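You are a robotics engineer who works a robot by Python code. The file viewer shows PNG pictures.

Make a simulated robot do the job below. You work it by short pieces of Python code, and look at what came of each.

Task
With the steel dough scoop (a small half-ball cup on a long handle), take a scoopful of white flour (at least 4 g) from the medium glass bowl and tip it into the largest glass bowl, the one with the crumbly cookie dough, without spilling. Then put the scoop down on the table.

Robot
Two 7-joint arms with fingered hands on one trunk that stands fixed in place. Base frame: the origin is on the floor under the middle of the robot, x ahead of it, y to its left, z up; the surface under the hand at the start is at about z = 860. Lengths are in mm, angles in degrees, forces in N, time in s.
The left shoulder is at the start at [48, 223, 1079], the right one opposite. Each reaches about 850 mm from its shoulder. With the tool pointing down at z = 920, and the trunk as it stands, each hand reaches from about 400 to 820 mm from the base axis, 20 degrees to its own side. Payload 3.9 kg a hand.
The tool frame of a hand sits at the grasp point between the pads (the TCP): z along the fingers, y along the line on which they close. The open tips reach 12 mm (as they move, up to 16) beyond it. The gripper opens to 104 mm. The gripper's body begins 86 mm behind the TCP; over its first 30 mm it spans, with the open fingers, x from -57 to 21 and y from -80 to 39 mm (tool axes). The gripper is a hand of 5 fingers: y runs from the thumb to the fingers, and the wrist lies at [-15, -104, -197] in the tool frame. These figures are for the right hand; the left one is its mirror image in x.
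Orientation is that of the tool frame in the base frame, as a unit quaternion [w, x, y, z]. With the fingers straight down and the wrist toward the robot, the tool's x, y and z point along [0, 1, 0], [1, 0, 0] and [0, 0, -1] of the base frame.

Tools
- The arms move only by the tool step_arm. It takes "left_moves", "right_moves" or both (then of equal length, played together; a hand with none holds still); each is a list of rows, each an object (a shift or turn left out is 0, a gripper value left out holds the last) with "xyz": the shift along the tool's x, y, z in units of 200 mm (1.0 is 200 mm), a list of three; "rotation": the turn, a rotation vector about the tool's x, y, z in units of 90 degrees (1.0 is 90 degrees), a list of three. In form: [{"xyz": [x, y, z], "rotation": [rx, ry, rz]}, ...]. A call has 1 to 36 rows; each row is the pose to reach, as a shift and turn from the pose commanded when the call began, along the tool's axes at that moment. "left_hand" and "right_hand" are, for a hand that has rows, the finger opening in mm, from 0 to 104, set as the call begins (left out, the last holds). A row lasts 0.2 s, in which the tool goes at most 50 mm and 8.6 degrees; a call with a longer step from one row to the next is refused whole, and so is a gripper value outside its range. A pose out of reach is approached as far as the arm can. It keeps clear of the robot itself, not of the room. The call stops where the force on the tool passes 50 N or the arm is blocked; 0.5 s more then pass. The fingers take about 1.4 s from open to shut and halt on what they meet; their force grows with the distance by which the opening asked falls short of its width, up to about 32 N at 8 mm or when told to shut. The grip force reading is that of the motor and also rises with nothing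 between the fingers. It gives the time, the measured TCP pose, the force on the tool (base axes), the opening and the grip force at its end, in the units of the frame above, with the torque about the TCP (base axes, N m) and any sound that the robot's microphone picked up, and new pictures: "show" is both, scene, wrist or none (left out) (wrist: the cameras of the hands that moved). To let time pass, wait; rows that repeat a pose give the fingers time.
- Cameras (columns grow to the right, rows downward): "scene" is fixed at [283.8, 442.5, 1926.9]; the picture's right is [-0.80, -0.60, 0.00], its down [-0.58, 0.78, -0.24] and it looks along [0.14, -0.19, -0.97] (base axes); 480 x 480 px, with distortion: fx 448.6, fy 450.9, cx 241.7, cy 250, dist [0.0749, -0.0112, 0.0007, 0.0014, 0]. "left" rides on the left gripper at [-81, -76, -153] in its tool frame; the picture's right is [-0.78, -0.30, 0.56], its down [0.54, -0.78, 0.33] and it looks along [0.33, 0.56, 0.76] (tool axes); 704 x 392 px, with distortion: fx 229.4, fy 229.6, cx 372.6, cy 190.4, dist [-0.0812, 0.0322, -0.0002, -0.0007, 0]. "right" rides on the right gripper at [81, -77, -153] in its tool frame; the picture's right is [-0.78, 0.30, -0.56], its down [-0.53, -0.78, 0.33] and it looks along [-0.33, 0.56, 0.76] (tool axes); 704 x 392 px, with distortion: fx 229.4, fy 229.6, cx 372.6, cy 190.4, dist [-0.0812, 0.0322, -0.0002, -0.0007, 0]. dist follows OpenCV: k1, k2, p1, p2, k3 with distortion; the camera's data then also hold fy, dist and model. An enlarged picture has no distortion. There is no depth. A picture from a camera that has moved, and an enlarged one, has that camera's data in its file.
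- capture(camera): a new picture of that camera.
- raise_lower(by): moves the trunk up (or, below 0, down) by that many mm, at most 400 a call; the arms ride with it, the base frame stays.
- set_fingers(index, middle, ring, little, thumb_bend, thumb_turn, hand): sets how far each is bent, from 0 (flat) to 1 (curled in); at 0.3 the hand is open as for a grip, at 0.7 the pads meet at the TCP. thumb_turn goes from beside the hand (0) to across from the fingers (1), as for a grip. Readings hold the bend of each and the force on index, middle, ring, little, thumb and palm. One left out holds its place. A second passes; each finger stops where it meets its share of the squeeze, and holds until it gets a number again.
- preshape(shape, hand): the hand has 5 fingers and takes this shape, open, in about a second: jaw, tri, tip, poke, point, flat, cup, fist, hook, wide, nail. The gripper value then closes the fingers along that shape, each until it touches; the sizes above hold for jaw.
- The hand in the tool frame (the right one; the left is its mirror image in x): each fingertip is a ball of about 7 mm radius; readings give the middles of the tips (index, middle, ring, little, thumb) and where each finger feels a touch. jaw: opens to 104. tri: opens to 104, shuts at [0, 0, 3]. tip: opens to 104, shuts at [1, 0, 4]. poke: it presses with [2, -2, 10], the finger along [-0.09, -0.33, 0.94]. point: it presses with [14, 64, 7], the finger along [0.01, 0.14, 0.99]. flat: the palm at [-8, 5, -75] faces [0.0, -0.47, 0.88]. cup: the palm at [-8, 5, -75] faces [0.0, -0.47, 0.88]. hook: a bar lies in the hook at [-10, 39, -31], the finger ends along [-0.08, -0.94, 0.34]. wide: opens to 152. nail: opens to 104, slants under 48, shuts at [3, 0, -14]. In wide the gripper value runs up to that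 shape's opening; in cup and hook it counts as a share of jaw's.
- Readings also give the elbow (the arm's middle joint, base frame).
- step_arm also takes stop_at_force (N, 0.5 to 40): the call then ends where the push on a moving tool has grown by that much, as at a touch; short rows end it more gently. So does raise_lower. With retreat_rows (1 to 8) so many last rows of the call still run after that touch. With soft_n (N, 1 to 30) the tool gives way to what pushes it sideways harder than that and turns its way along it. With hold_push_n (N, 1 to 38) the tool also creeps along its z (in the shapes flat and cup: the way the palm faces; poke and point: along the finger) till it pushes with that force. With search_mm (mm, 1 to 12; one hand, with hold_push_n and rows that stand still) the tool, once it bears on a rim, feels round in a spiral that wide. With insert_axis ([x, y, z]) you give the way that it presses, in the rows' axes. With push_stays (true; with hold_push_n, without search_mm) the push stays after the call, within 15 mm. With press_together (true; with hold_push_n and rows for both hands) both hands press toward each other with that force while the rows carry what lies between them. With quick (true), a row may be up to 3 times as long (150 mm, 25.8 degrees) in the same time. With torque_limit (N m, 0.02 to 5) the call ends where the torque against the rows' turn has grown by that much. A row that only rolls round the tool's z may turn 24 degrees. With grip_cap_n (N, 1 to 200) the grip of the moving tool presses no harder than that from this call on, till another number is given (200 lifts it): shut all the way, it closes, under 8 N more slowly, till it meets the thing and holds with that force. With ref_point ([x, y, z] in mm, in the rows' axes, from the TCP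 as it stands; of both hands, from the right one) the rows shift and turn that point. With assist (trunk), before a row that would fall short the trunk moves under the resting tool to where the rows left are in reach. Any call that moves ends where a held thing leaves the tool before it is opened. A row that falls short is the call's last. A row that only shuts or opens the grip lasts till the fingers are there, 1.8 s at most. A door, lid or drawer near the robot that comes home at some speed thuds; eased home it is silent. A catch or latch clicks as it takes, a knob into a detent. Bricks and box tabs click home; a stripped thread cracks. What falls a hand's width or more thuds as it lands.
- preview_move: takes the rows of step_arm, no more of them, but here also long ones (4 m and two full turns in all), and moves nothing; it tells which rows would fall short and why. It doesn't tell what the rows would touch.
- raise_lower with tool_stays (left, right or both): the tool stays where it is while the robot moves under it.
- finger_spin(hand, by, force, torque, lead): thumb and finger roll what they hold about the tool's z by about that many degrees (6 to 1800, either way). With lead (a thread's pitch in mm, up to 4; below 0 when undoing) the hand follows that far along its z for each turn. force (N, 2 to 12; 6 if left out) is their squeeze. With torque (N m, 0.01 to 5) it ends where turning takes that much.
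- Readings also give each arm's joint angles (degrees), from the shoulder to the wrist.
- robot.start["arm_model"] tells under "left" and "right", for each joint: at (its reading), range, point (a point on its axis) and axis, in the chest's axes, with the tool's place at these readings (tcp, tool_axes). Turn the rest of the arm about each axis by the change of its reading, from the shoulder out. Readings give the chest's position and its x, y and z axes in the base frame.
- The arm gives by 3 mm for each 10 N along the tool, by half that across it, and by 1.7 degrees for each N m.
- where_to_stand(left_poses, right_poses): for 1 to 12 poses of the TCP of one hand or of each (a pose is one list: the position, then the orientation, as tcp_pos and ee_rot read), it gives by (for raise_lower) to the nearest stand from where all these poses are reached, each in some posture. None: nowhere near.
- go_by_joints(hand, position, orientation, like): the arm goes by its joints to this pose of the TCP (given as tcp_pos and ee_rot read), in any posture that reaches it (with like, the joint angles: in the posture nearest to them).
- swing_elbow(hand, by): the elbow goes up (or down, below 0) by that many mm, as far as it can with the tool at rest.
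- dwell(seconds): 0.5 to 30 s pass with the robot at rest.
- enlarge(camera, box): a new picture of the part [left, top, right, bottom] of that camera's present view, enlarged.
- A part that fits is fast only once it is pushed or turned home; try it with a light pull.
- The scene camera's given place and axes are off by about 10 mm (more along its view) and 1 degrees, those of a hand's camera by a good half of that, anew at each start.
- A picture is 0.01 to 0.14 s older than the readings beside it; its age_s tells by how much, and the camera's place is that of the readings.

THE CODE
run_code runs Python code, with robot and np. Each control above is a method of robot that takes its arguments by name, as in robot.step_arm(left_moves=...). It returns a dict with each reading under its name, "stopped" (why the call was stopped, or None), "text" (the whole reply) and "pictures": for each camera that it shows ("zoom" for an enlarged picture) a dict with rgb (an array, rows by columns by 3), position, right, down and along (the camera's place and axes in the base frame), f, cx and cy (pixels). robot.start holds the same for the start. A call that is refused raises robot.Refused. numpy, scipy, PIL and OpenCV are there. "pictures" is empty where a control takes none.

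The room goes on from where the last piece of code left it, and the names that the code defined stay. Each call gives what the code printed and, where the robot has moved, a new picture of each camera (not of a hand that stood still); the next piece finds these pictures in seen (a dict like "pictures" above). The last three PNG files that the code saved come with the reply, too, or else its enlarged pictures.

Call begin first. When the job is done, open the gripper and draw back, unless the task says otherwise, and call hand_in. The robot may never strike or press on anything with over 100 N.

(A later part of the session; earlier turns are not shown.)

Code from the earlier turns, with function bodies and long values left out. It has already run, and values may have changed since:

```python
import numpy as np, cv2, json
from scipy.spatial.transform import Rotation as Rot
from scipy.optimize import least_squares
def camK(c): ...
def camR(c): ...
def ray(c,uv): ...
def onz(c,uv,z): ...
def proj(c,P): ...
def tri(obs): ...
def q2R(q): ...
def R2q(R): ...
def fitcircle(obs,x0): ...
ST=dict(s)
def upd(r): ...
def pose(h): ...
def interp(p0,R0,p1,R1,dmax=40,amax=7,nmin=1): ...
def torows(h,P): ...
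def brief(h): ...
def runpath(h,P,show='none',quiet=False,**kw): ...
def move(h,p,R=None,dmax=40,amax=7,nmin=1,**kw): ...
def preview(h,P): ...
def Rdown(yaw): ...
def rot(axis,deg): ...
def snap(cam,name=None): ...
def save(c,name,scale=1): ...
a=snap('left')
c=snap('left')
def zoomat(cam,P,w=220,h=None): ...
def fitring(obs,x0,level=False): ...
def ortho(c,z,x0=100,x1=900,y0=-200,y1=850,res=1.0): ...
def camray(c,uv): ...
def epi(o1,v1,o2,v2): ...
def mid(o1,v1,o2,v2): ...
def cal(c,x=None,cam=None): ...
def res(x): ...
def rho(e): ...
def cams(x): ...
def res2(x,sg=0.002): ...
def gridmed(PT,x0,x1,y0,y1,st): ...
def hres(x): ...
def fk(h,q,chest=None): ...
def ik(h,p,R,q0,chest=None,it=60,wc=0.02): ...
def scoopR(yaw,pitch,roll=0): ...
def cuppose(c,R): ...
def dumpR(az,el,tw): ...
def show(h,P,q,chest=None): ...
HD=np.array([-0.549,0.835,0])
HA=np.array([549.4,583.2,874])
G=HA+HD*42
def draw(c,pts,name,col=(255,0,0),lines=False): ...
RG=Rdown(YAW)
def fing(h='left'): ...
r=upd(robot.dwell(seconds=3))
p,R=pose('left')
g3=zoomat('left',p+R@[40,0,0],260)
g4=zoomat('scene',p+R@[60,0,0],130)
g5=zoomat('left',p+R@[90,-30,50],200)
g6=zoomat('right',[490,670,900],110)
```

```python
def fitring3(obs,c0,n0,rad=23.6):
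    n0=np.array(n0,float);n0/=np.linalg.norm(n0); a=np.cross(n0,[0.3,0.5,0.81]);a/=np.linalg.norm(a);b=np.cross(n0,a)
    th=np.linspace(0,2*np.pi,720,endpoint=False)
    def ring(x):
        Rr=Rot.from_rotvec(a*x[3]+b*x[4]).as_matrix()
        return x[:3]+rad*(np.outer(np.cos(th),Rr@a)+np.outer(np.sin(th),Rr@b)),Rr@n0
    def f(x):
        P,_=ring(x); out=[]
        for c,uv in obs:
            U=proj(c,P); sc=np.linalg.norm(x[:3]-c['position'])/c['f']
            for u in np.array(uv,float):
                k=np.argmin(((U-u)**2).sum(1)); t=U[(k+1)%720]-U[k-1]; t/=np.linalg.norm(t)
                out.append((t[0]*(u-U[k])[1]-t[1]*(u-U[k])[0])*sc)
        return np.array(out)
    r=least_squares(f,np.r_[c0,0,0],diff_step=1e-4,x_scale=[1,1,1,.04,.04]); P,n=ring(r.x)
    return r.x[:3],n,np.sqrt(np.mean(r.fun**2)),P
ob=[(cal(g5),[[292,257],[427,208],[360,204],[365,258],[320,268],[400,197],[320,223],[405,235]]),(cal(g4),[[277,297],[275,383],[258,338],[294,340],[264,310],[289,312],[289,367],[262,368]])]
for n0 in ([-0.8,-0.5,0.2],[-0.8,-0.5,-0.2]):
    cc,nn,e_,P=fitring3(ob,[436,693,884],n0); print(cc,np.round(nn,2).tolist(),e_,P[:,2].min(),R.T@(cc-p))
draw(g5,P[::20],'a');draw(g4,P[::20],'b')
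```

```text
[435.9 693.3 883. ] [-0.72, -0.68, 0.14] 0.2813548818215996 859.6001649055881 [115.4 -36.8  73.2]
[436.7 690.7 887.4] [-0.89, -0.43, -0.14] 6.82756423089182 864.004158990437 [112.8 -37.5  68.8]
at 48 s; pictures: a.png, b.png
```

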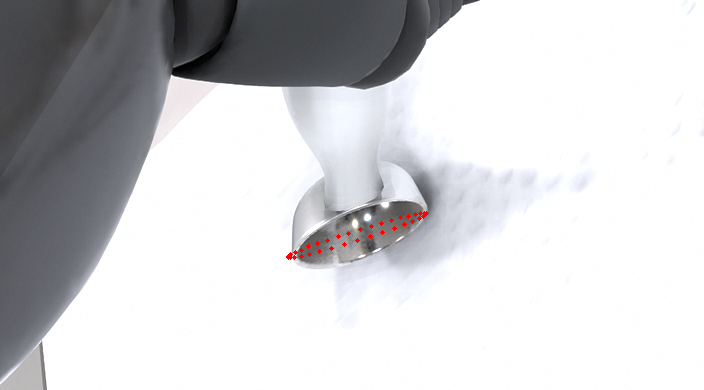

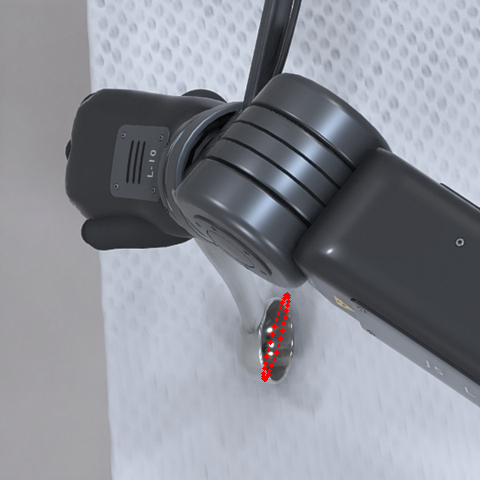

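```python
p,R=pose('left'); u=np.array([0.78,-0.63,0])
P=[(p+u*22*np.sin(t*np.pi/2)+[0,0,-(p[2]-880)*t],R) for t in np.linspace(0,1,21)[1:]]
r=runpath('left',P,stop_at_force=4); fing()
p,R=pose('left')
g3=zoomat('left',p+R@[60,-10,0],300); save(g3,'a')
g4=zoomat('scene',p+R@[60,0,0],130); save(g4,'b')
```

```text
left t 52.1 p [544.3 602.5 879.4] q [-0.001, 0.473, 0.881, 0.001] F [0.5, -1.2, 0.2] T [0.03, -0.03, 0.01] w 0.1 g 15.9 j [-35.7, 116.2, 18.3, 76.3, 88.9, -39.1, 45.8] elb [162.0, 515.1, 1175.8] stopped None
[0.0, 0.0, 0.0, 0.0, 0.0, 0.1] [[-7.1, 0.9, 4.3], [11.2, 1.1, 4.8], [27.4, 5.1, -1.4], [42.6, 5.8, -12.8], [2.3, 1.4, 0.6]] [None, None, None, [41.6, -0.9, -13.5], [5.9, -8.4, -30.3]] [0.7, 0.71, 0.71, 0.71, 0.72, 1.0]
at 53 s; pictures: scene, left, a.png, b.png
```

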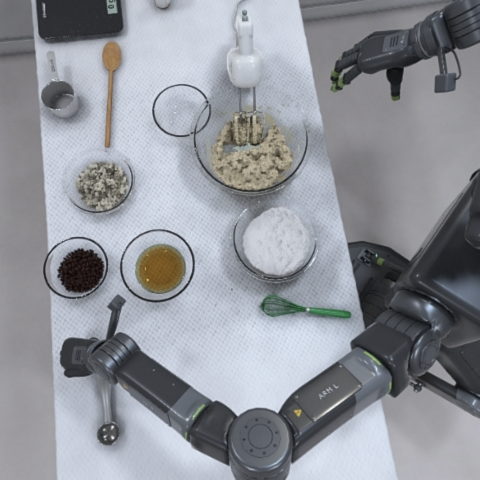

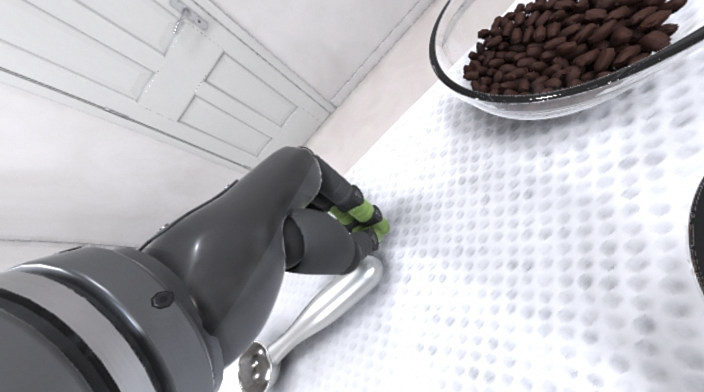

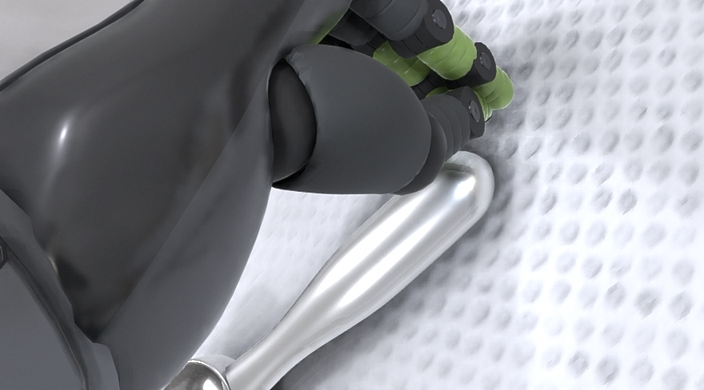

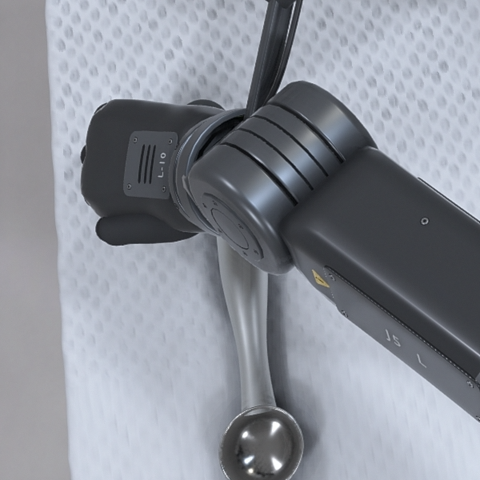

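```python
print([l for l in r['text'].split('\n') if 'sound' in l.lower() or 'thud' in l.lower()], [k for k in r if 'sound' in k])
p,R=pose('left')
move('left',p+[0,0,90],R,dmax=15)
move('left',[470,700,1000],Rdown(40),left_hand=60)
r=upd(robot.dwell(seconds=3))
SC=[470,660,875]
za=zoomat('left',SC,320); save(za,'a')
move('left',[360,700,960],Rdown(40)); r=upd(robot.dwell(seconds=1))
zb=zoomat('left',SC,320); save(zb,'b')
zc=zoomat('scene',SC,120); save(zc,'c')
```

```text
[] []
STOPPED stopped in row 1 (left hand): the held thing left the tool; the commanded pose is now the measured one
left t 54.3 p [545.1 603.1 879.2] q [-0.001, 0.473, 0.881, 0.0] F [-0.4, -0.1, 0.1] T [0.0, -0.02, 0.0] w 0.1 g 28.1 j [-36.0, 116.3, 18.5, 75.9, 89.2, -39.0, 45.5] elb [165.6, 515.9, 1177.7] stopped stopped in row 1 (left hand): the held thing left the tool; the commanded pose is now the measured one
left t 55.8 p [467.9 696.8 998.1] q [0.0, 0.423, 0.906, 0.003] F [0.3, -0.3, 0.5] T [0.03, 0.0, -0.02] w 60.1 g 0.0 j [-8.9, 107.0, 14.7, 68.2, 89.9, -60.0, 27.1] elb [94.4, 533.9, 1170.8] stopped None
left t 60.0 p [362.2 701.  961.1] q [0.002, 0.424, 0.906, 0.0] F [-0.6, -0.5, 0.1] T [-0.02, 0.01, 0.0] w 60.1 g 0.1 j [3.6, 69.4, 47.5, 87.4, 50.7, -92.8, 13.5] elb [52.5, 533.6, 976.7] stopped None
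at 61 s; pictures: scene, left, a.png, b.png, c.png
```

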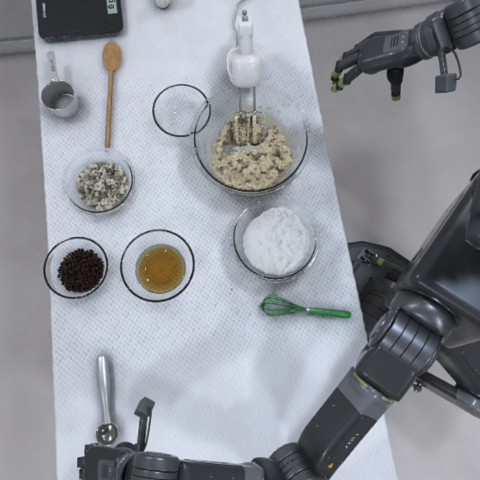

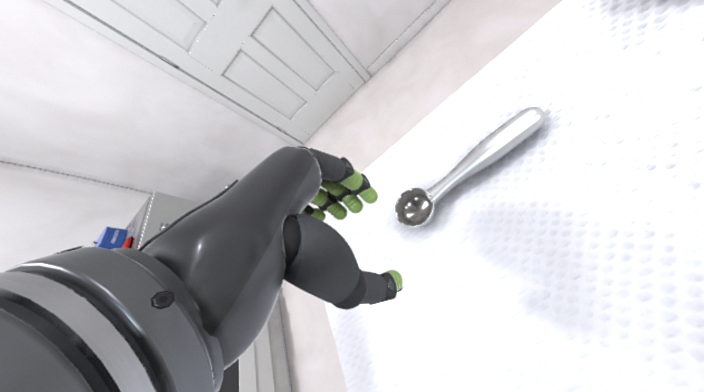

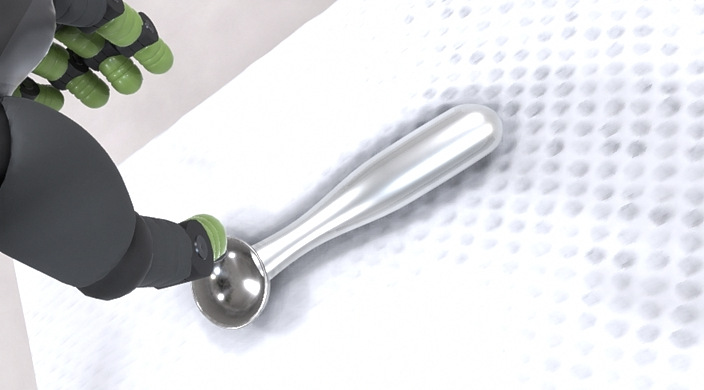

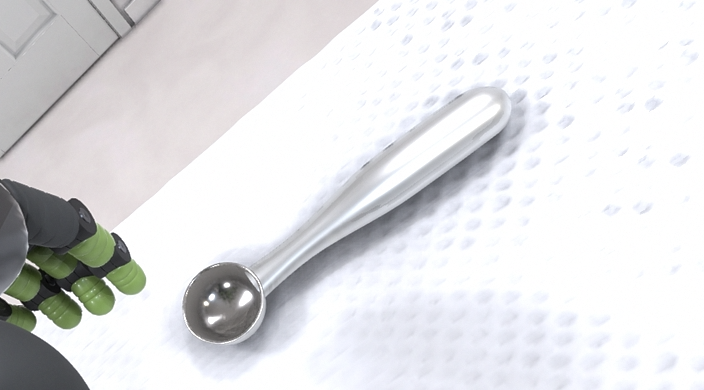

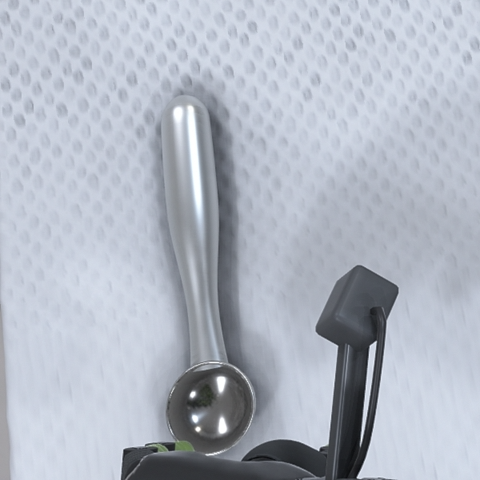

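```python
class Halt(Exception): pass
def runpath(h,P,show='none',quiet=False,ok=False,**kw):
    r=None
    for i in range(0,len(P),36):
        r=upd(robot.step_arm(**{h+'_moves':torows(h,P[i:i+36])},show=show,**kw))
        for l in r['text'].split('\n'):
            if any(w in l.lower() for w in ('sound','thud','short','heard','click','clink')): print('>>',l)
        if r['stopped']:
            print('STOPPED',r['stopped']); brief(h)
            if not ok: raise Halt(r['stopped'])
            return r
    if not quiet: brief(h)
    return r
def fitring4(obs,c0,n0,rad=23.6):
    best=None; th=np.linspace(0,2*np.pi,360,endpoint=False)
    n0=np.array(n0,float);n0/=np.linalg.norm(n0); a=np.cross(n0,[0.6,0.7,0.39]);a/=np.linalg.norm(a);b=np.cross(n0,a)
    def ring(x):
        Rr=Rot.from_rotvec((a*x[3]+b*x[4])/25).as_matrix()
        return x[:3]+c0+rad*(np.outer(np.cos(th),Rr@a)+np.outer(np.sin(th),Rr@b)),Rr@n0
    def f(x):
        P,_=ring(x); out=[]
        for c,uv in obs:
            U=proj(c,P); sc=np.linalg.norm(x[:3]+c0-c['position'])/c['f']; A=U; B=np.roll(U,-1,0); D=B-A
            for u in np.array(uv,float):
                t=np.clip(((u-A)*D).sum(1)/(D*D).sum(1),0,1); E=u-A-D*t[:,None]; k=np.argmin((E*E).sum(1))
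                out.append(np.linalg.norm(E[k])*np.sign(D[k,0]*E[k,1]-D[k,1]*E[k,0])*sc)
        return np.array(out)
    r=least_squares(f,np.zeros(5)); P,n=ring(r.x)
    return r.x[:3]+c0,n,np.sqrt(np.mean(r.fun**2)),P
ob=[(cal(za),[[193,285],[235,328],[269,288],[255,252],[230,237],[203,312],[260,312]]),(cal(zb),[[183,310],[229,262],[265,300],[218,344],[196,277],[255,273],[251,329],[192,335]]),(cal(zc),[[166,410],[255,405],[212,361],[210,455],[180,375],[243,376],[243,439]])]
c0,_=tri([(cal(za),[231,283]),(cal(zb),[224,303]),(cal(zc),[210,408])]); print(c0,_)
cc,nn,e_,P=fitring4(ob,c0,[0,0,1]); print(cc,np.round(nn,2).tolist(),e_)
E,_=tri([(cal(za),[478,128]),(cal(zb),[489,108]),(cal(zc),[185,118])]); print('end-centre',E,_)
N,_=tri([(cal(za),[266,259]),(cal(zb),[262,278]),(cal(zc),[208,355])]); print('neck',N,_)
d=(N-E)/np.linalg.norm(N-E); print(np.round(d,3).tolist(),np.linalg.norm(cc-E))
```

```text
[403.6 715.  876.3] [array([-0.9, -1.4]), array([-1. ,  0.9]), array([ 1.4, -1.8])]
[403.8 715.6 877.5] [0.02, -0.05, 1.0] 0.6439446173211968
end-centre [513.6 607.1 878.8] [array([-0.2,  2.8]), array([-5.4, -0.7]), array([ 1.3, -4.2])]
neck [422.1 697.5 873.4] [array([1.1, 0.4]), array([-0.4, -0.6]), array([-0.1,  0.8])]
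[-0.711, 0.702, -0.042] 154.44833635988982
at 61 s; pictures: none, as the robot has not moved
```

```python
HD=np.array([-0.711,0.703,0]); HD/=np.linalg.norm(HD); HA=np.array([513.6,607.1,873.5])-HD*11
az=np.degrees(np.arctan2(HD[1],HD[0])); DEL=13
RG=Rdown(az-90-DEL); print(az,RG.T@HD)
G=HA+HD*46-RG@[5.5,0,0]; print(G)
move('left',[420,660,980],Rdown(35))
move('left',[G[0],G[1],950],RG,left_hand=56)
move('left',[G[0],G[1],910],RG,dmax=10)
upd(robot.dwell(seconds=0.5))
g1=zoomat('left',[G[0],G[1],880],260);draw(g1,[HA+HD*t for t in range(0,170,14)],'a')
```

```text
135.32415936738454 [ 1.  -0.2  0. ]
[491.7 627.1 873.5]
left t 61.8 p [420.2 661.2 983.9] q [0.001, 0.46, 0.888, -0.001] F [-0.3, 0.0, -0.1] T [-0.02, 0.06, -0.04] w 60.1 g 0.0 j [9.5, 81.0, 28.6, 85.7, 62.3, -85.2, 22.2] elb [66.5, 549.9, 1040.3] stopped None
left t 62.9 p [494.  625.9 947.6] q [-0.002, 0.484, 0.875, -0.002] F [1.0, -0.4, -0.6] T [-0.04, 0.02, -0.02] w 55.5 g 0.1 j [-14.4, 105.1, 16.8, 80.7, 84.9, -55.0, 34.3] elb [97.5, 535.5, 1154.0] stopped None
left t 64.1 p [489.5 628.2 909.8] q [0.002, 0.483, 0.876, 0.002] F [-0.6, 0.0, 0.0] T [0.0, -0.01, 0.03] w 55.5 g 0.0 j [-15.9, 102.1, 14.9, 82.6, 80.8, -51.0, 36.8] elb [93.4, 543.5, 1141.4] stopped None
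at 65 s; pictures: scene, left, a.png
```

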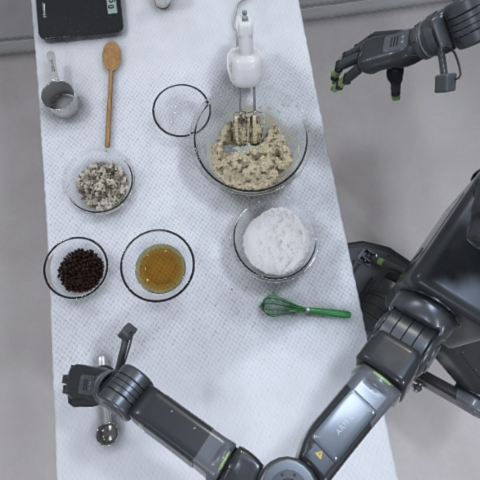

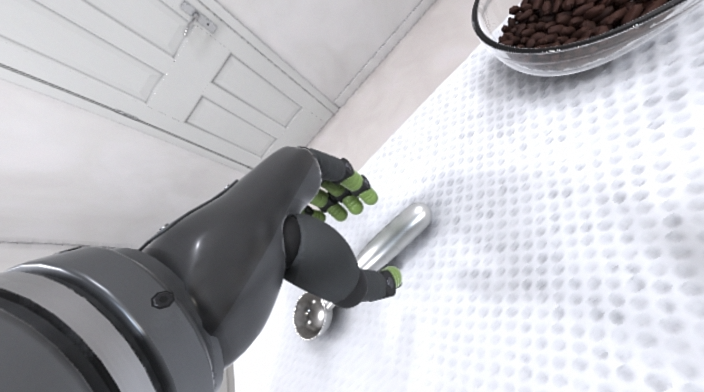

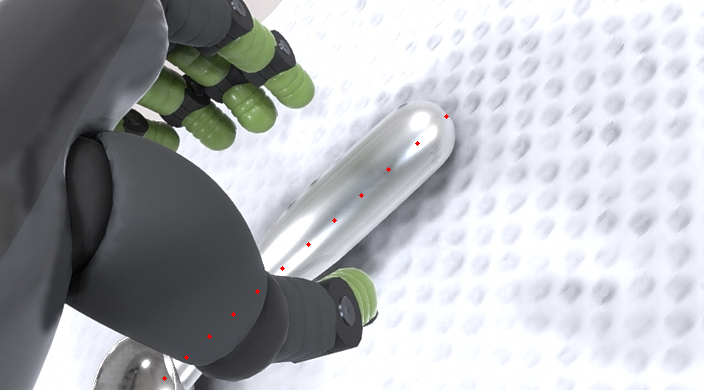

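```python
def move(h,p,R=None,dmax=40,amax=7,nmin=1,hold=3,**kw):
    p0,R0=pose(h)
    if R is None: R=R0
    P=interp(p0,R0,np.array(p,float),R,dmax,amax,nmin)
    return runpath(h,P+[P[-1]]*hold,**kw)
G2=G+RG@[0,1.5,0]
move('left',[G2[0],G2[1],885],RG,dmax=8)
move('left',[G2[0],G2[1],875.8],RG,dmax=3,left_hand=40)
move('left',[G2[0],G2[1],875.8],RG)
g1=zoomat('left',[G[0],G[1],880],300);draw(g1,[HA+HD*t for t in range(0,170,14)],'a')
p,R=pose('left')
move('left',p,R,nmin=5,left_hand=0,grip_cap_n=7); fing()
for k in range(2):
    upd(robot.dwell(seconds=2)); print(ST['left_gripper_width'],ST['left_grasp_force']); fing()
g2=zoomat('left',[G[0],G[1],880],300);draw(g2,[HA+HD*t for t in range(0,170,14)],'b')
```

```text
left t 66.0 p [491.2 627.4 887. ] q [0.001, 0.479, 0.878, 0.001] F [0.5, -0.5, 0.3] T [0.0, 0.06, 0.01] w 55.5 g 0.0 j [-20.1, 102.8, 14.6, 82.8, 79.8, -47.1, 40.0] elb [104.9, 542.7, 1141.9] stopped None
left t 67.5 p [495.8 630.  875.2] q [0.0, 0.483, 0.876, -0.001] F [-0.4, 0.2, -0.1] T [0.0, -0.02, -0.01] w 41.5 g 0.1 j [-23.6, 103.7, 15.1, 81.4, 81.3, -44.4, 39.4] elb [105.8, 539.7, 1145.0] stopped None
left t 68.4 p [491.8 626.7 873.7] q [0.0, 0.483, 0.876, -0.001] F [-0.1, 0.0, -0.2] T [0.02, 0.01, -0.02] w 41.5 g 0.1 j [-22.3, 102.9, 14.7, 82.3, 80.2, -45.1, 39.8] elb [104.6, 541.4, 1142.1] stopped None
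left t 70.8 p [491.7 626.9 873.4] q [0.0, 0.483, 0.876, -0.001] F [-0.9, 0.5, 0.2] T [0.03, -0.03, -0.01] w 22.8 g 7.3 j [-22.3, 102.9, 14.7, 82.3, 80.2, -45.1, 39.8] elb [104.6, 541.4, 1142.1] stopped None
[3.1, 3.0, 0.4, 0.0, 6.4, 0.0] [[-6.2, 19.7, 3.7], [11.5, 13.9, 3.7], [27.9, 11.8, -0.4], [43.0, 12.8, -12.1], [-0.8, -21.9, 3.3]] [[-8.1, 14.3, 2.9], [9.7, 9.9, 1.4], [25.8, 5.3, 1.0], None, [1.2, -15.5, 2.4]] [0.61, 0.64, 0.67, 0.67, 0.59, 1.0]
22.8 7.0
[3.2, 3.0, 0.4, 0.0, 6.5, 0.1] [[-6.2, 19.7, 3.7], [11.5, 13.9, 3.7], [27.9, 11.8, -0.4], [43.0, 12.8, -12.1], [-0.8, -21.9, 3.3]] [[-8.4, 14.0, 3.7], [9.9, 10.0, 0.9], [26.6, 5.9, 1.2], None, [0.5, -16.3, 2.1]] [0.61, 0.64, 0.67, 0.67, 0.59, 1.0]
22.3 6.5
[2.5, 3.1, 0.6, 0.0, 6.5, 0.0] [[-6.2, 19.7, 3.7], [11.5, 13.9, 3.7], [27.0, 10.7, 0.2], [43.0, 12.8, -12.1], [-0.6, -22.2, 2.7]] [[-6.8, 14.7, 3.3], [9.9, 10.3, 0.2], [24.6, 5.6, -0.1], None, [0.3, -17.0, 0.9]] [0.61, 0.65, 0.67, 0.67, 0.59, 1.0]
at 75 s; pictures: scene, left, a.png, b.png
```

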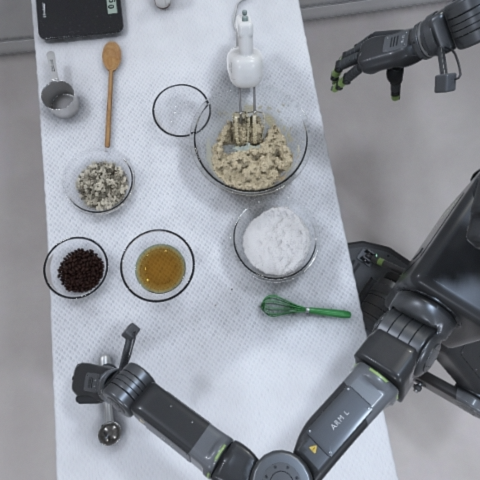

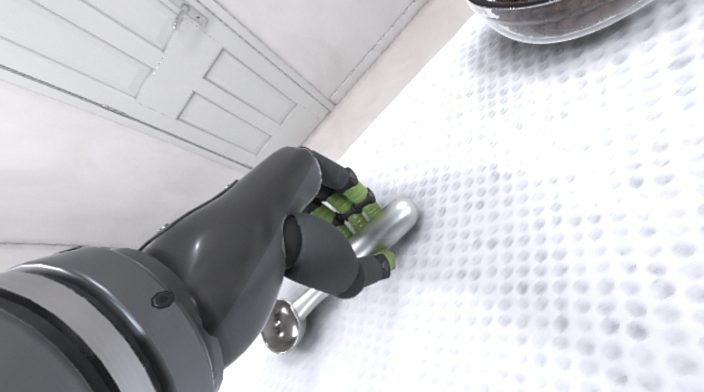

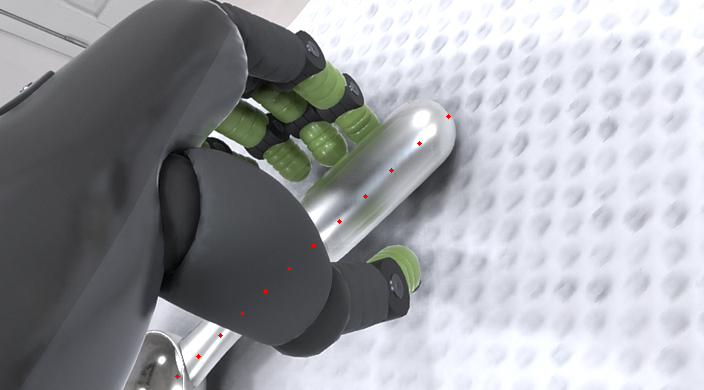

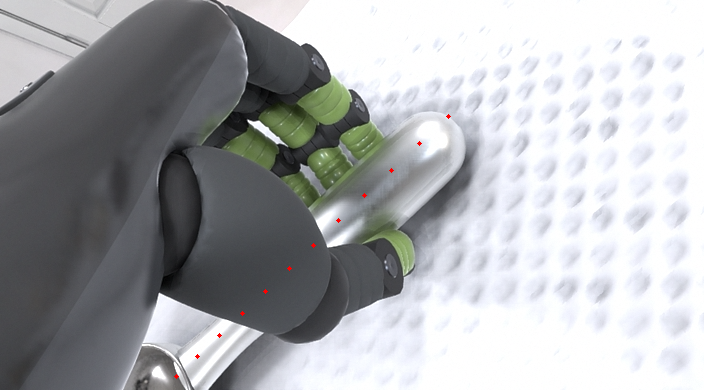

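```python
BOX=[240,180,440,380]
def zb_(): 
    z=dict(robot.enlarge(camera='left',box=BOX)['pictures']['zoom']); z['cam']='left'; z['tool']=pose('left'); return z
i0=zb_()
for k in range(3):
    upd(robot.dwell(seconds=3)); print(ST['left_gripper_width'],ST['left_grasp_force'],ST['left_mean force']); fing()
i1=zb_()
save(i0,'a');save(i1,'b')
```

```text
22.3 7.1 [0.09, -0.16, -0.01]
[2.7, 3.3, 0.3, 0.0, 6.3, 0.0] [[-4.4, 18.7, 4.4], [11.5, 13.9, 3.7], [27.7, 12.5, 0.3], [43.0, 12.8, -12.1], [-0.6, -22.2, 2.7]] [[-7.7, 13.9, 2.8], [10.1, 10.4, 0.5], None, None, [0.9, -17.6, 2.5]] [0.61, 0.65, 0.67, 0.67, 0.59, 1.0]
22.3 5.9 [-0.03, -0.23, 0.18]
[2.7, 3.3, 0.4, 0.1, 6.2, 0.0] [[-4.4, 18.7, 4.4], [11.5, 13.9, 3.7], [27.7, 12.5, 0.3], [43.0, 12.8, -12.1], [-0.6, -22.2, 2.7]] [[-7.6, 13.6, 2.1], [9.9, 10.6, 1.1], None, None, [1.0, -17.2, 1.7]] [0.61, 0.65, 0.67, 0.67, 0.59, 1.0]
24.3 6.7 [-0.09, -0.14, -0.04]
[2.3, 3.3, 0.7, 0.1, 6.5, 0.0] [[-5.6, 19.0, 3.9], [11.5, 13.9, 3.7], [27.7, 12.5, 0.3], [43.0, 12.8, -12.1], [-0.6, -22.2, 2.7]] [[-7.8, 13.4, 2.0], [9.8, 10.1, 1.1], [25.6, 5.6, 0.1], None, [0.9, -17.4, 1.2]] [0.61, 0.65, 0.67, 0.67, 0.58, 1.0]
at 84 s; pictures: scene, a.png, b.png
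```

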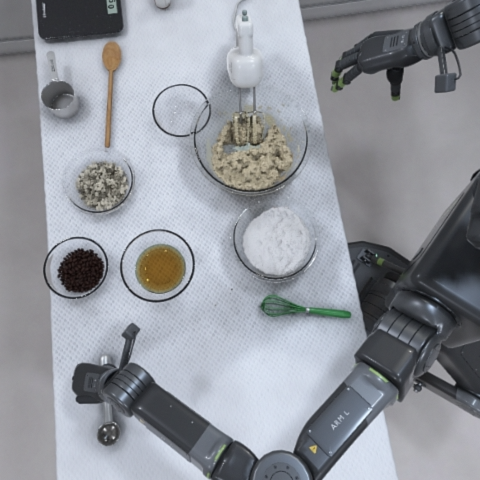

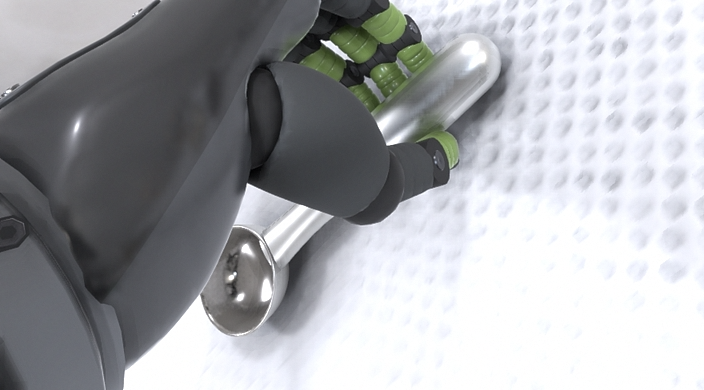

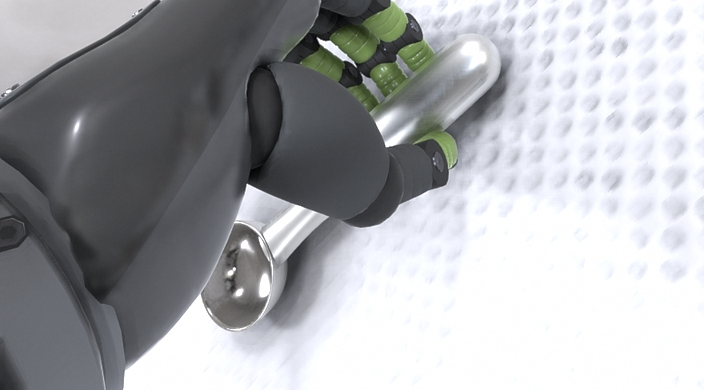

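```python
CMD={h:pose(h) for h in ('left','right')}
def torows(h,P):
    p0,R0=CMD[h]
    return [dict(xyz=[float(a) for a in R0.T@(p-p0)/200],rotation=[float(a) for a in Rot.from_matrix(R0.T@R).as_rotvec()/(np.pi/2)]) for p,R in P]
def runpath(h,P,show='none',quiet=False,ok=False,**kw):
    r=None
    for i in range(0,len(P),36):
        seg=P[i:i+36]
        r=upd(robot.step_arm(**{h+'_moves':torows(h,seg)},show=show,**kw))
        CMD[h]=(np.array(seg[-1][0],float),seg[-1][1])
        for l in r['text'].split('\n'):
            if any(w in l.lower() for w in ('sound','thud','short','heard','click','clink')): print('>>',l)
        err=np.linalg.norm(pose(h)[0]-CMD[h][0])
        if r['stopped'] or err>9:
            CMD[h]=pose(h)
            print('STOPPED',r['stopped'],'err',err); brief(h)
            if not ok: raise Halt(r['stopped'])
            return r
    if not quiet: brief(h)
    return r
def move(h,p,R=None,dmax=40,amax=7,nmin=1,hold=1,**kw):
    p0,R0=CMD[h]
    if R is None: R=R0
    P=interp(p0,R0,np.array(p,float),R,dmax,amax,nmin)
    return runpath(h,P+[P[-1]]*hold,**kw)
p,R=CMD['left']
move('left',p,R,nmin=4,left_hand=40)
move('left',p+[0,0,3.8],R,nmin=2,hold=4)
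upd(robot.dwell(seconds=2)); brief('left')
i0=zb_(); save(i0,'a')
```

```text
left t 85.8 p [491.7 626.9 873.7] q [0.0, 0.483, 0.876, -0.001] F [0.7, -0.1, 0.0] T [-0.01, -0.02, -0.05] w 39.7 g 0.0 j [-22.3, 102.9, 14.7, 82.3, 80.3, -45.1, 39.8] elb [104.6, 541.4, 1142.1] stopped None
left t 87.1 p [491.4 626.3 877. ] q [0.0, 0.483, 0.876, -0.001] F [0.1, -0.3, -0.3] T [-0.03, 0.01, 0.0] w 39.7 g 0.0 j [-21.6, 102.9, 14.6, 82.5, 80.2, -45.7, 39.7] elb [102.0, 542.5, 1140.9] stopped None
left t 89.1 p [491.4 626.3 877. ] q [0.001, 0.483, 0.876, 0.0] F [-0.1, -0.1, 0.0] T [0.0, 0.02, 0.0] w 39.7 g 0.1 j [-21.6, 102.9, 14.6, 82.5, 80.2, -45.7, 39.7] elb [102.0, 542.5, 1140.9] stopped None
at 89 s; pictures: scene, left, a.png
```

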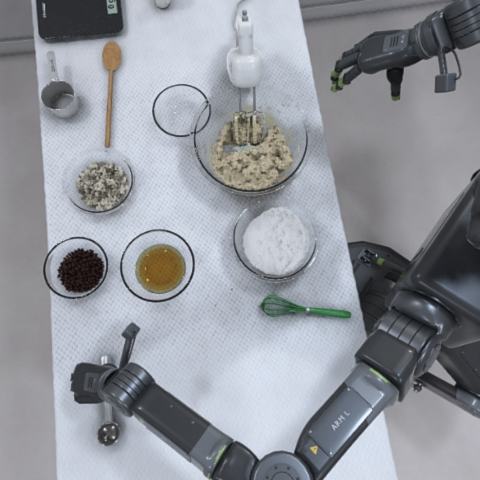

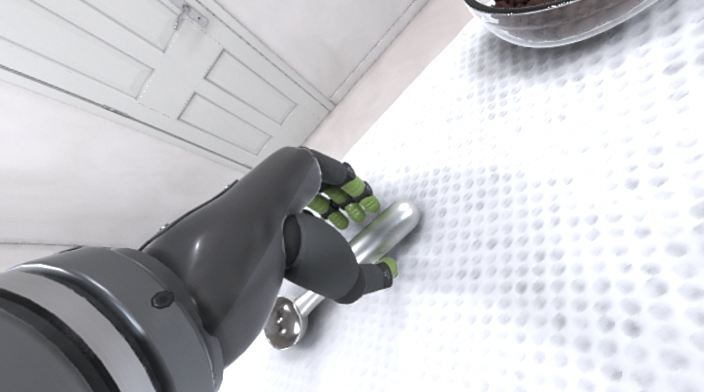

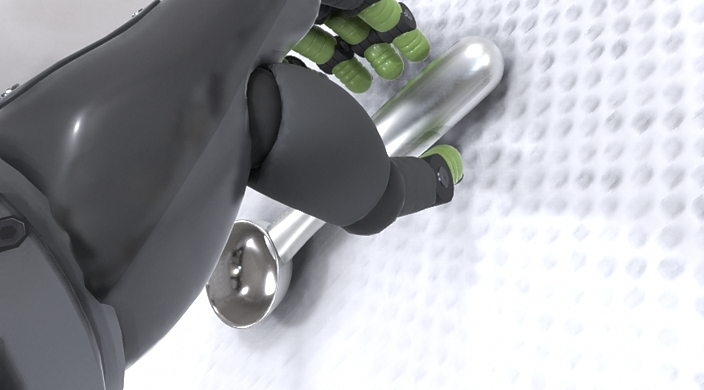

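```python
p,R=CMD['left']
move('left',p,R,nmin=5,left_hand=0,grip_cap_n=10); fing()
i0=zb_()
move('left',p+[0,0,12],R,dmax=2); fing()
i1=zb_()
for k in range(2):
    upd(robot.dwell(seconds=4)); print(ST['left_gripper_width'],ST['left_grasp_force'],ST['left_mean force']); fing()
i2=zb_()
save(i0,'a');save(i1,'b');save(i2,'c')
```

```text
left t 90.9 p [491.2 626.6 877.1] q [0.0, 0.483, 0.876, -0.001] F [0.5, -0.4, -1.0] T [-0.01, -0.01, 0.02] w 23.7 g 9.9 j [-21.5, 102.8, 14.6, 82.5, 80.2, -45.8, 39.6] elb [102.0, 542.5, 1140.9] stopped None
[5.3, 2.7, 1.0, 0.0, 9.3, 0.0] [[-5.7, 19.5, 3.6], [10.6, 17.1, 4.2], [28.0, 12.9, -0.4], [42.4, 14.6, -12.3], [-0.5, -18.9, 2.7]] [[-5.9, 15.3, 3.9], [9.7, 11.9, 4.8], [25.7, 8.0, -0.1], None, [0.7, -13.6, 1.6]] [0.61, 0.63, 0.66, 0.66, 0.6, 1.0]
left t 92.4 p [492.3 626.1 890.5] q [0.001, 0.483, 0.876, -0.001] F [0.6, -0.8, -0.5] T [-0.01, -0.05, -0.02] w 22.9 g 10.5 j [-19.5, 102.7, 14.7, 82.6, 80.7, -47.7, 38.7] elb [101.3, 541.0, 1140.6] stopped None
[5.2, 2.4, 1.1, 0.0, 8.8, 0.0] [[-6.5, 19.0, 4.7], [10.6, 17.1, 4.2], [28.0, 12.9, -0.4], [42.4, 14.6, -12.3], [-0.4, -19.2, 3.6]] [[-7.6, 15.2, 4.1], [9.6, 11.1, 4.7], [25.6, 8.5, 2.4], None, [1.4, -13.9, 2.0]] [0.61, 0.63, 0.66, 0.66, 0.6, 1.0]
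22.6 9.4 [-0.08, -0.09, -0.83]
[4.7, 2.6, 1.1, 0.0, 8.7, 0.0] [[-6.5, 19.0, 4.7], [11.1, 15.7, 2.9], [28.0, 12.9, -0.4], [42.4, 14.6, -12.3], [-0.4, -19.2, 3.6]] [[-7.4, 14.5, 3.9], [9.9, 11.3, 3.4], [26.3, 8.5, 2.3], None, [1.0, -15.2, 2.6]] [0.61, 0.64, 0.66, 0.66, 0.61, 1.0]
22.5 10.1 [0.02, 0.12, -0.78]
[5.3, 2.6, 1.2, 0.0, 9.1, 0.1] [[-6.5, 19.0, 4.7], [11.3, 16.2, 4.0], [26.3, 12.7, -0.2], [42.4, 14.6, -12.3], [-0.4, -19.2, 3.6]] [[-7.8, 14.5, 4.4], [10.0, 11.2, 4.4], [26.0, 8.1, 2.4], None, [1.3, -15.7, 3.0]] [0.61, 0.63, 0.66, 0.66, 0.6, 1.0]
at 100 s; pictures: scene, left, a.png, b.png, c.png
```

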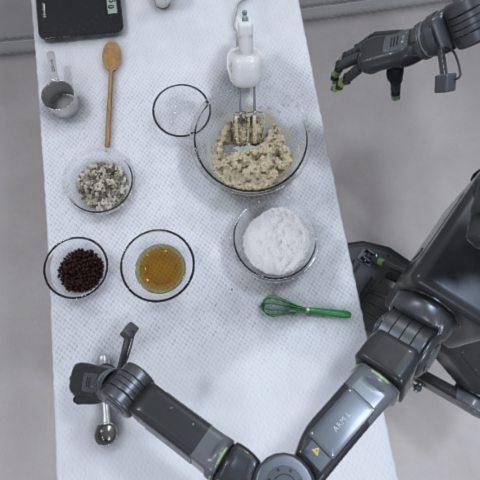

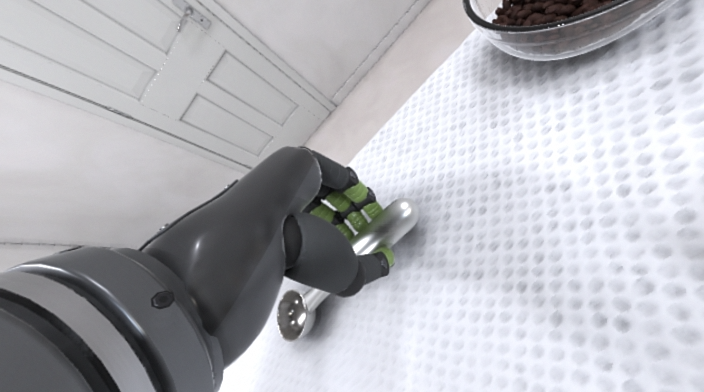

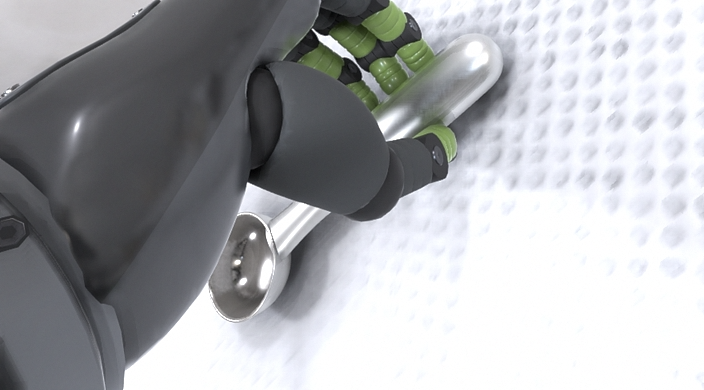

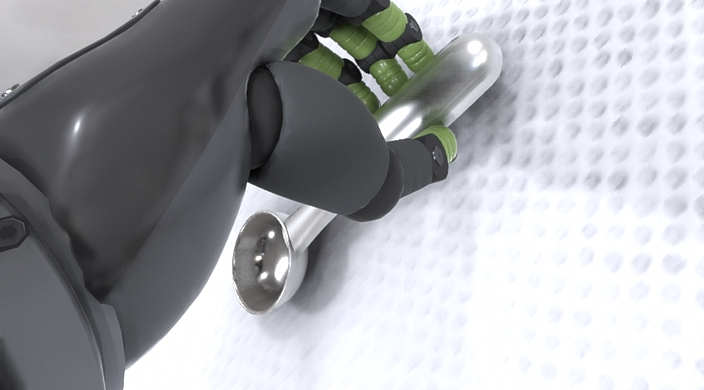

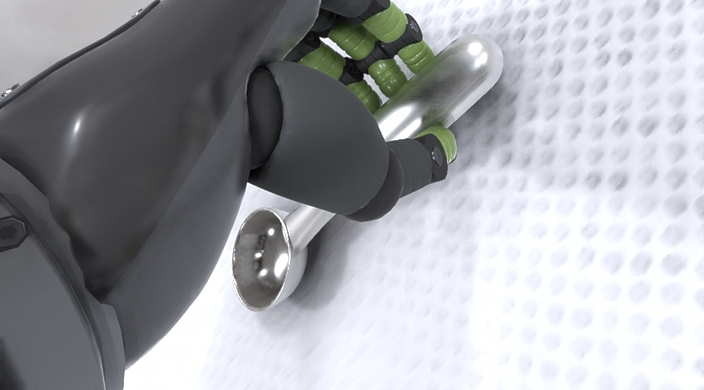

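```python
p,R=CMD['left']
move('left',p-[0,0,12],R,dmax=2); fing()
move('left',p-[0,0,12],R,nmin=4,left_hand=50)
move('left',p+[0,0,100],R,dmax=20)
for b in (0.0,0.15,0.3,0.45,0.6,0.7,0.8,0.9,1.0):
    r=upd(robot.set_fingers(index=b,middle=b,ring=b,little=b,thumb_bend=0.2,thumb_turn=1.0,hand='right')); print(b,ST['right_bend'],ST['right_fingertips'])
r=upd(robot.set_fingers(index=0.3,middle=0.3,ring=0.3,little=0.3,hand='right'))
for tt,tb in ((1,0.45),(1,0.6),(1,0.7),(1,0.85),(1,1.0),(0.75,1.0),(0.75,0.7),(0.5,0.7),(0.5,0.3),(0,0.3)):
    r=upd(robot.set_fingers(thumb_bend=tb,thumb_turn=tt,hand='right')); print(tt,tb,ST['right_bend'],ST['right_fingertips'][4])
r=upd(robot.preshape(shape='hook',hand='right')); print(ST['right_bend'],ST['right_fingertips'],ST['right_gripper_width'])
r=upd(robot.preshape(shape='jaw',hand='right'))
```

```text
left t 102.0 p [493.4 626.2 879.1] q [0.0, 0.485, 0.875, -0.001] F [0.4, -0.2, 0.8] T [0.05, 0.03, -0.01] w 22.2 g 10.0 j [-22.0, 103.2, 14.8, 82.3, 80.6, -45.6, 39.6] elb [103.6, 538.6, 1140.7] stopped None
[4.6, 2.8, 1.0, 0.0, 8.5, 0.1] [[-4.8, 19.8, 4.2], [11.4, 15.0, 2.4], [26.5, 11.8, 0.1], [42.4, 14.6, -12.3], [-0.8, -20.1, 3.8]] [[-6.6, 13.8, 4.3], [9.8, 10.6, 4.6], [24.5, 7.3, -0.3], None, [-0.1, -15.5, 3.4]] [0.61, 0.63, 0.67, 0.66, 0.61, 1.0]
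left t 104.2 p [490.7 626.5 878. ] q [0.0, 0.484, 0.875, -0.001] F [0.2, -0.9, 0.3] T [-0.01, 0.02, -0.03] w 49.5 g 0.0 j [-21.7, 102.9, 14.6, 82.5, 80.3, -45.7, 39.7] elb [102.0, 539.8, 1141.0] stopped None
left t 106.0 p [491.2 627.4 991.9] q [0.001, 0.484, 0.875, 0.0] F [-0.4, 0.8, -0.5] T [0.01, 0.0, 0.04] w 49.5 g 0.0 j [-10.1, 106.8, 17.8, 79.1, 87.6, -60.0, 31.3] elb [98.6, 536.0, 1171.7] stopped None
0.0 [0.05, 0.02, 0.0, 0.07, 0.27, 0.98] [[11.0, 89.0, -17.0], [-10.8, 102.8, -15.5], [-32.4, 97.7, -23.7], [-52.3, 71.3, -30.9], [0.9, -68.1, -1.3]]
0.15 [0.16, 0.15, 0.15, 0.16, 0.24, 0.98] [[9.5, 78.8, -7.8], [-10.0, 84.6, -3.8], [-29.4, 79.7, -9.6], [-48.5, 65.4, -25.1], [0.9, -68.1, -1.3]]
0.3 [0.31, 0.3, 0.3, 0.31, 0.25, 0.96] [[5.7, 57.1, 2.3], [-10.4, 59.5, 3.8], [-28.0, 58.9, 0.8], [-43.3, 57.6, -19.0], [1.5, -67.6, -0.7]]
0.45 [0.45, 0.45, 0.45, 0.45, 0.24, 0.97] [[5.4, 40.6, 4.4], [-10.3, 39.5, 4.1], [-27.5, 39.5, 0.4], [-42.4, 41.9, -12.7], [1.5, -67.6, -0.7]]
0.6 [0.6, 0.6, 0.6, 0.58, 0.24, 0.97] [[6.3, 20.0, 3.9], [-10.8, 20.0, 4.7], [-28.1, 20.1, 0.8], [-43.2, 24.9, -12.2], [1.0, -67.7, -0.6]]
0.7 [0.69, 0.7, 0.7, 0.7, 0.21, 0.97] [[5.5, 7.4, 3.8], [-11.3, 7.3, 4.5], [-28.2, 7.4, 0.1], [-43.3, 10.1, -11.6], [1.5, -68.4, -1.6]]
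0.8 [0.77, 0.8, 0.8, 0.79, 0.29, 0.99] [[5.1, -9.1, -7.8], [-10.8, -10.0, -15.6], [-25.0, -11.0, -19.1], [-36.5, -7.3, -26.6], [1.5, -68.4, -1.6]]
0.9 [0.87, 0.9, 0.9, 0.9, 0.28, 0.99] [[3.7, -17.1, -29.9], [-9.5, -13.8, -39.7], [-23.4, -17.3, -43.4], [-33.0, -14.5, -49.4], [0.5, -66.6, -0.5]]
1.0 [0.96, 1.0, 1.0, 1.0, 0.28, 0.99] [[5.2, -11.0, -51.9], [-8.8, -8.1, -56.7], [-23.8, -9.9, -62.3], [-36.0, -9.5, -66.7], [0.5, -66.6, -0.5]]
1 0.45 [0.62, 0.39, 0.48, 0.63, 0.47, 1.0] [-0.4, -41.1, 2.7]
1 0.6 [0.38, 0.3, 0.3, 0.45, 0.49, 1.0] [0.2, -20.6, 2.8]
1 0.7 [0.31, 0.3, 0.3, 0.31, 0.72, 1.0] [-0.1, -7.4, 3.4]
1 0.85 [0.31, 0.3, 0.3, 0.3, 0.99, 0.77] [9.3, 18.3, -10.3]
1 1.0 [0.31, 0.3, 0.3, 0.3, 1.0, 0.34] [25.0, 36.0, -35.3]
0.75 1.0 [0.31, 0.3, 0.3, 0.3, 1.0, 0.36] [30.9, 36.3, -40.0]
0.75 0.7 [0.31, 0.3, 0.3, 0.3, 0.82, 0.36] [54.8, -1.8, -13.8]
0.5 0.7 [0.31, 0.3, 0.3, 0.3, 0.79, 0.36] [57.3, -7.1, -11.6]
0.5 0.3 [0.31, 0.3, 0.3, 0.32, 0.33, 0.52] [70.4, -54.9, -21.1]
0 0.3 [0.31, 0.3, 0.3, 0.3, 0.29, 0.14] [102.7, -37.8, -60.3]
[0.57, 0.49, 0.56, 0.64, 0.76, 0.18] [[7.7, 35.1, -15.2], [-10.7, 39.3, -8.1], [-29.4, 32.9, -15.2], [-47.8, 23.7, -28.9], [49.8, 48.9, -41.7]] 40.2
at 133 s; pictures: scene, right, left
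```

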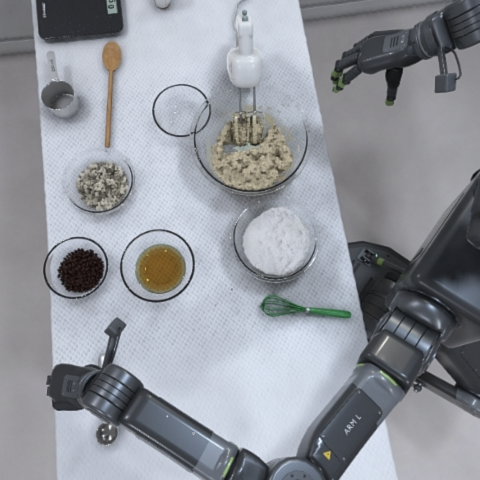

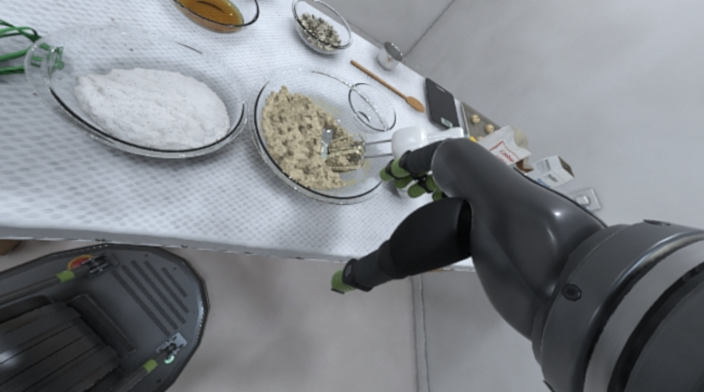

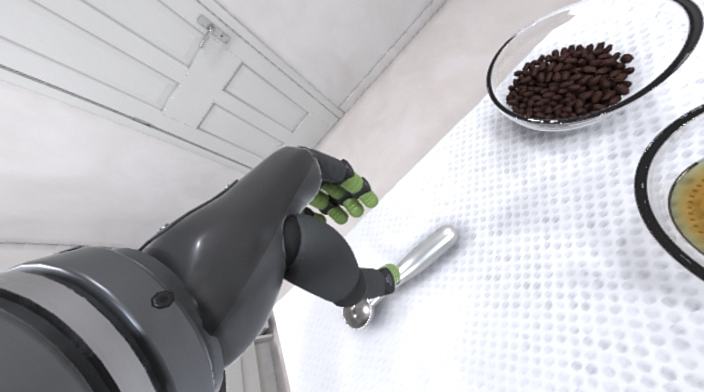

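```python
cl=snap('left')
# left table edge from wrist views
for c_,uvs in [(cal(c),[[356,242],[378,388]]),(cal(a),[[289,308],[333,388]])]:
    print([onz(c_,u,860) for u in uvs])
q0=ST['left_joint angles']
for loc in ([300,540],[350,560],[260,560],[400,600]):
    print(loc)
    q=q0; out=[]
    for yaw in (30,0,-30,-60,-80,-95,-110,-125):
        q,e1,e2,pts=ik('left',np.array(loc+[880.]),Rdown(yaw),q); out.append((yaw,q.round().astype(int).tolist(),round(e1+e2)))
    print(out[3:])
    q=q0; out=[]
    for yaw in (30,50,70,85,100,115):
        q,e1,e2,pts=ik('left',np.array(loc+[880.]),Rdown(yaw),q); out.append((yaw,q.round().astype(int).tolist(),round(e1+e2)))
    print(out[2:])
```

```text
[array([374.6, 904.8, 860. ]), array([209.1, 782.3, 860. ])]
[array([353. , 926.6, 860. ]), array([222.2, 797.5, 860. ])]
[300, 540]
[(-60, [-26, 67, 56, 92, 107, -99, -69], 0), (-80, [-26, 75, 49, 85, 114, -104, -87], 0), (-95, [-25, 81, 42, 81, 118, -108, -101], 0), (-110, [-24, 87, 33, 79, 120, -110, -116], 0), (-125, [-22, 94, 24, 79, 122, -111, -130], 0)]
[(70, [-25, 62, 49, 130, 40, -109, 74], 0), (85, [-30, 70, 47, 128, 44, -114, 95], 0), (100, [-40, 80, 52, 124, 53, -115, 116], 5), (115, [-44, 86, 53, 119, 62, -115, 133], 21)]
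[350, 560]
[(-60, [-14, 76, 38, 80, 110, -94, -73], 0), (-80, [-10, 90, 17, 71, 127, -95, -97], 0), (-95, [-25, 102, 16, 66, 139, -95, -117], 0), (-110, [-36, 106, 22, 63, 139, -101, -131], 0), (-125, [-41, 110, 25, 62, 136, -105, -144], 0)]
[(70, [-16, 70, 37, 120, 41, -104, 76], 0), (85, [-17, 79, 31, 117, 46, -108, 96], 0), (100, [-13, 89, 20, 112, 57, -109, 117], 0), (115, [-14, 106, 8, 107, 75, -99, 136], 0)]
[260, 560]
[(-60, [-32, 63, 65, 91, 107, -104, -73], 0), (-80, [-34, 70, 60, 85, 112, -109, -91], 0), (-95, [-35, 75, 56, 82, 114, -114, -104], 0), (-110, [-41, 81, 56, 81, 115, -115, -117], 5), (-125, [-47, 85, 58, 81, 114, -115, -130], 19)]
[(70, [-29, 53, 59, 132, 38, -108, 64], 0), (85, [-35, 61, 57, 130, 40, -114, 85], 0), (100, [-50, 71, 64, 127, 50, -115, 109], 4), (115, [-64, 78, 73, 122, 59, -115, 127], 17)]
[400, 600]
[(-60, [42, 78, -16, 58, 109, -97, -82], 0), (-80, [64, 70, -31, 45, 100, -112, -102], 0), (-95, [84, 68, -64, 36, 107, -115, -120], 4), (-110, [99, 63, -97, 29, 118, -115, -139], 13), (-125, [105, 58, -118, 26, 125, -115, -157], 20)]
[(70, [-4, 79, 20, 105, 45, -93, 76], 0), (85, [-7, 102, 4, 102, 62, -84, 104], 0), (100, [-20, 110, 11, 97, 72, -86, 118], 0), (115, [-28, 117, 12, 90, 83, -87, 129], 0)]
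at 133 s; pictures: none, as the robot has not moved
```

```python
SC=[455,660,875]
za=zoomat('left',SC,200)
move('left',[400,690,960],Rdown(35),hold=3)
zb=zoomat('left',SC,300); 
move('left',[380,560,1000],Rdown(35),hold=3)
zc=zoomat('scene',SC,120)
save(za,'a');save(zb,'b');save(zc,'c')
```

```text
left t 134.0 p [399.1 689.8 959.2] q [0.001, 0.461, 0.888, 0.0] F [0.9, 0.2, 0.1] T [-0.02, 0.01, -0.01] w 49.5 g 0.1 j [9.5, 73.4, 35.5, 83.8, 55.6, -87.5, 13.6] elb [67.5, 537.7, 998.5] stopped None
left t 135.7 p [378.4 557.3 998.2] q [0.0, 0.461, 0.888, 0.0] F [0.3, 1.1, 0.2] T [-0.01, 0.01, 0.03] w 49.5 g 0.0 j [8.0, 72.2, 39.8, 111.3, 57.5, -104.6, 34.1] elb [64.1, 539.7, 990.3] stopped None
at 136 s; pictures: scene, right, left, a.png, b.png, c.png
```

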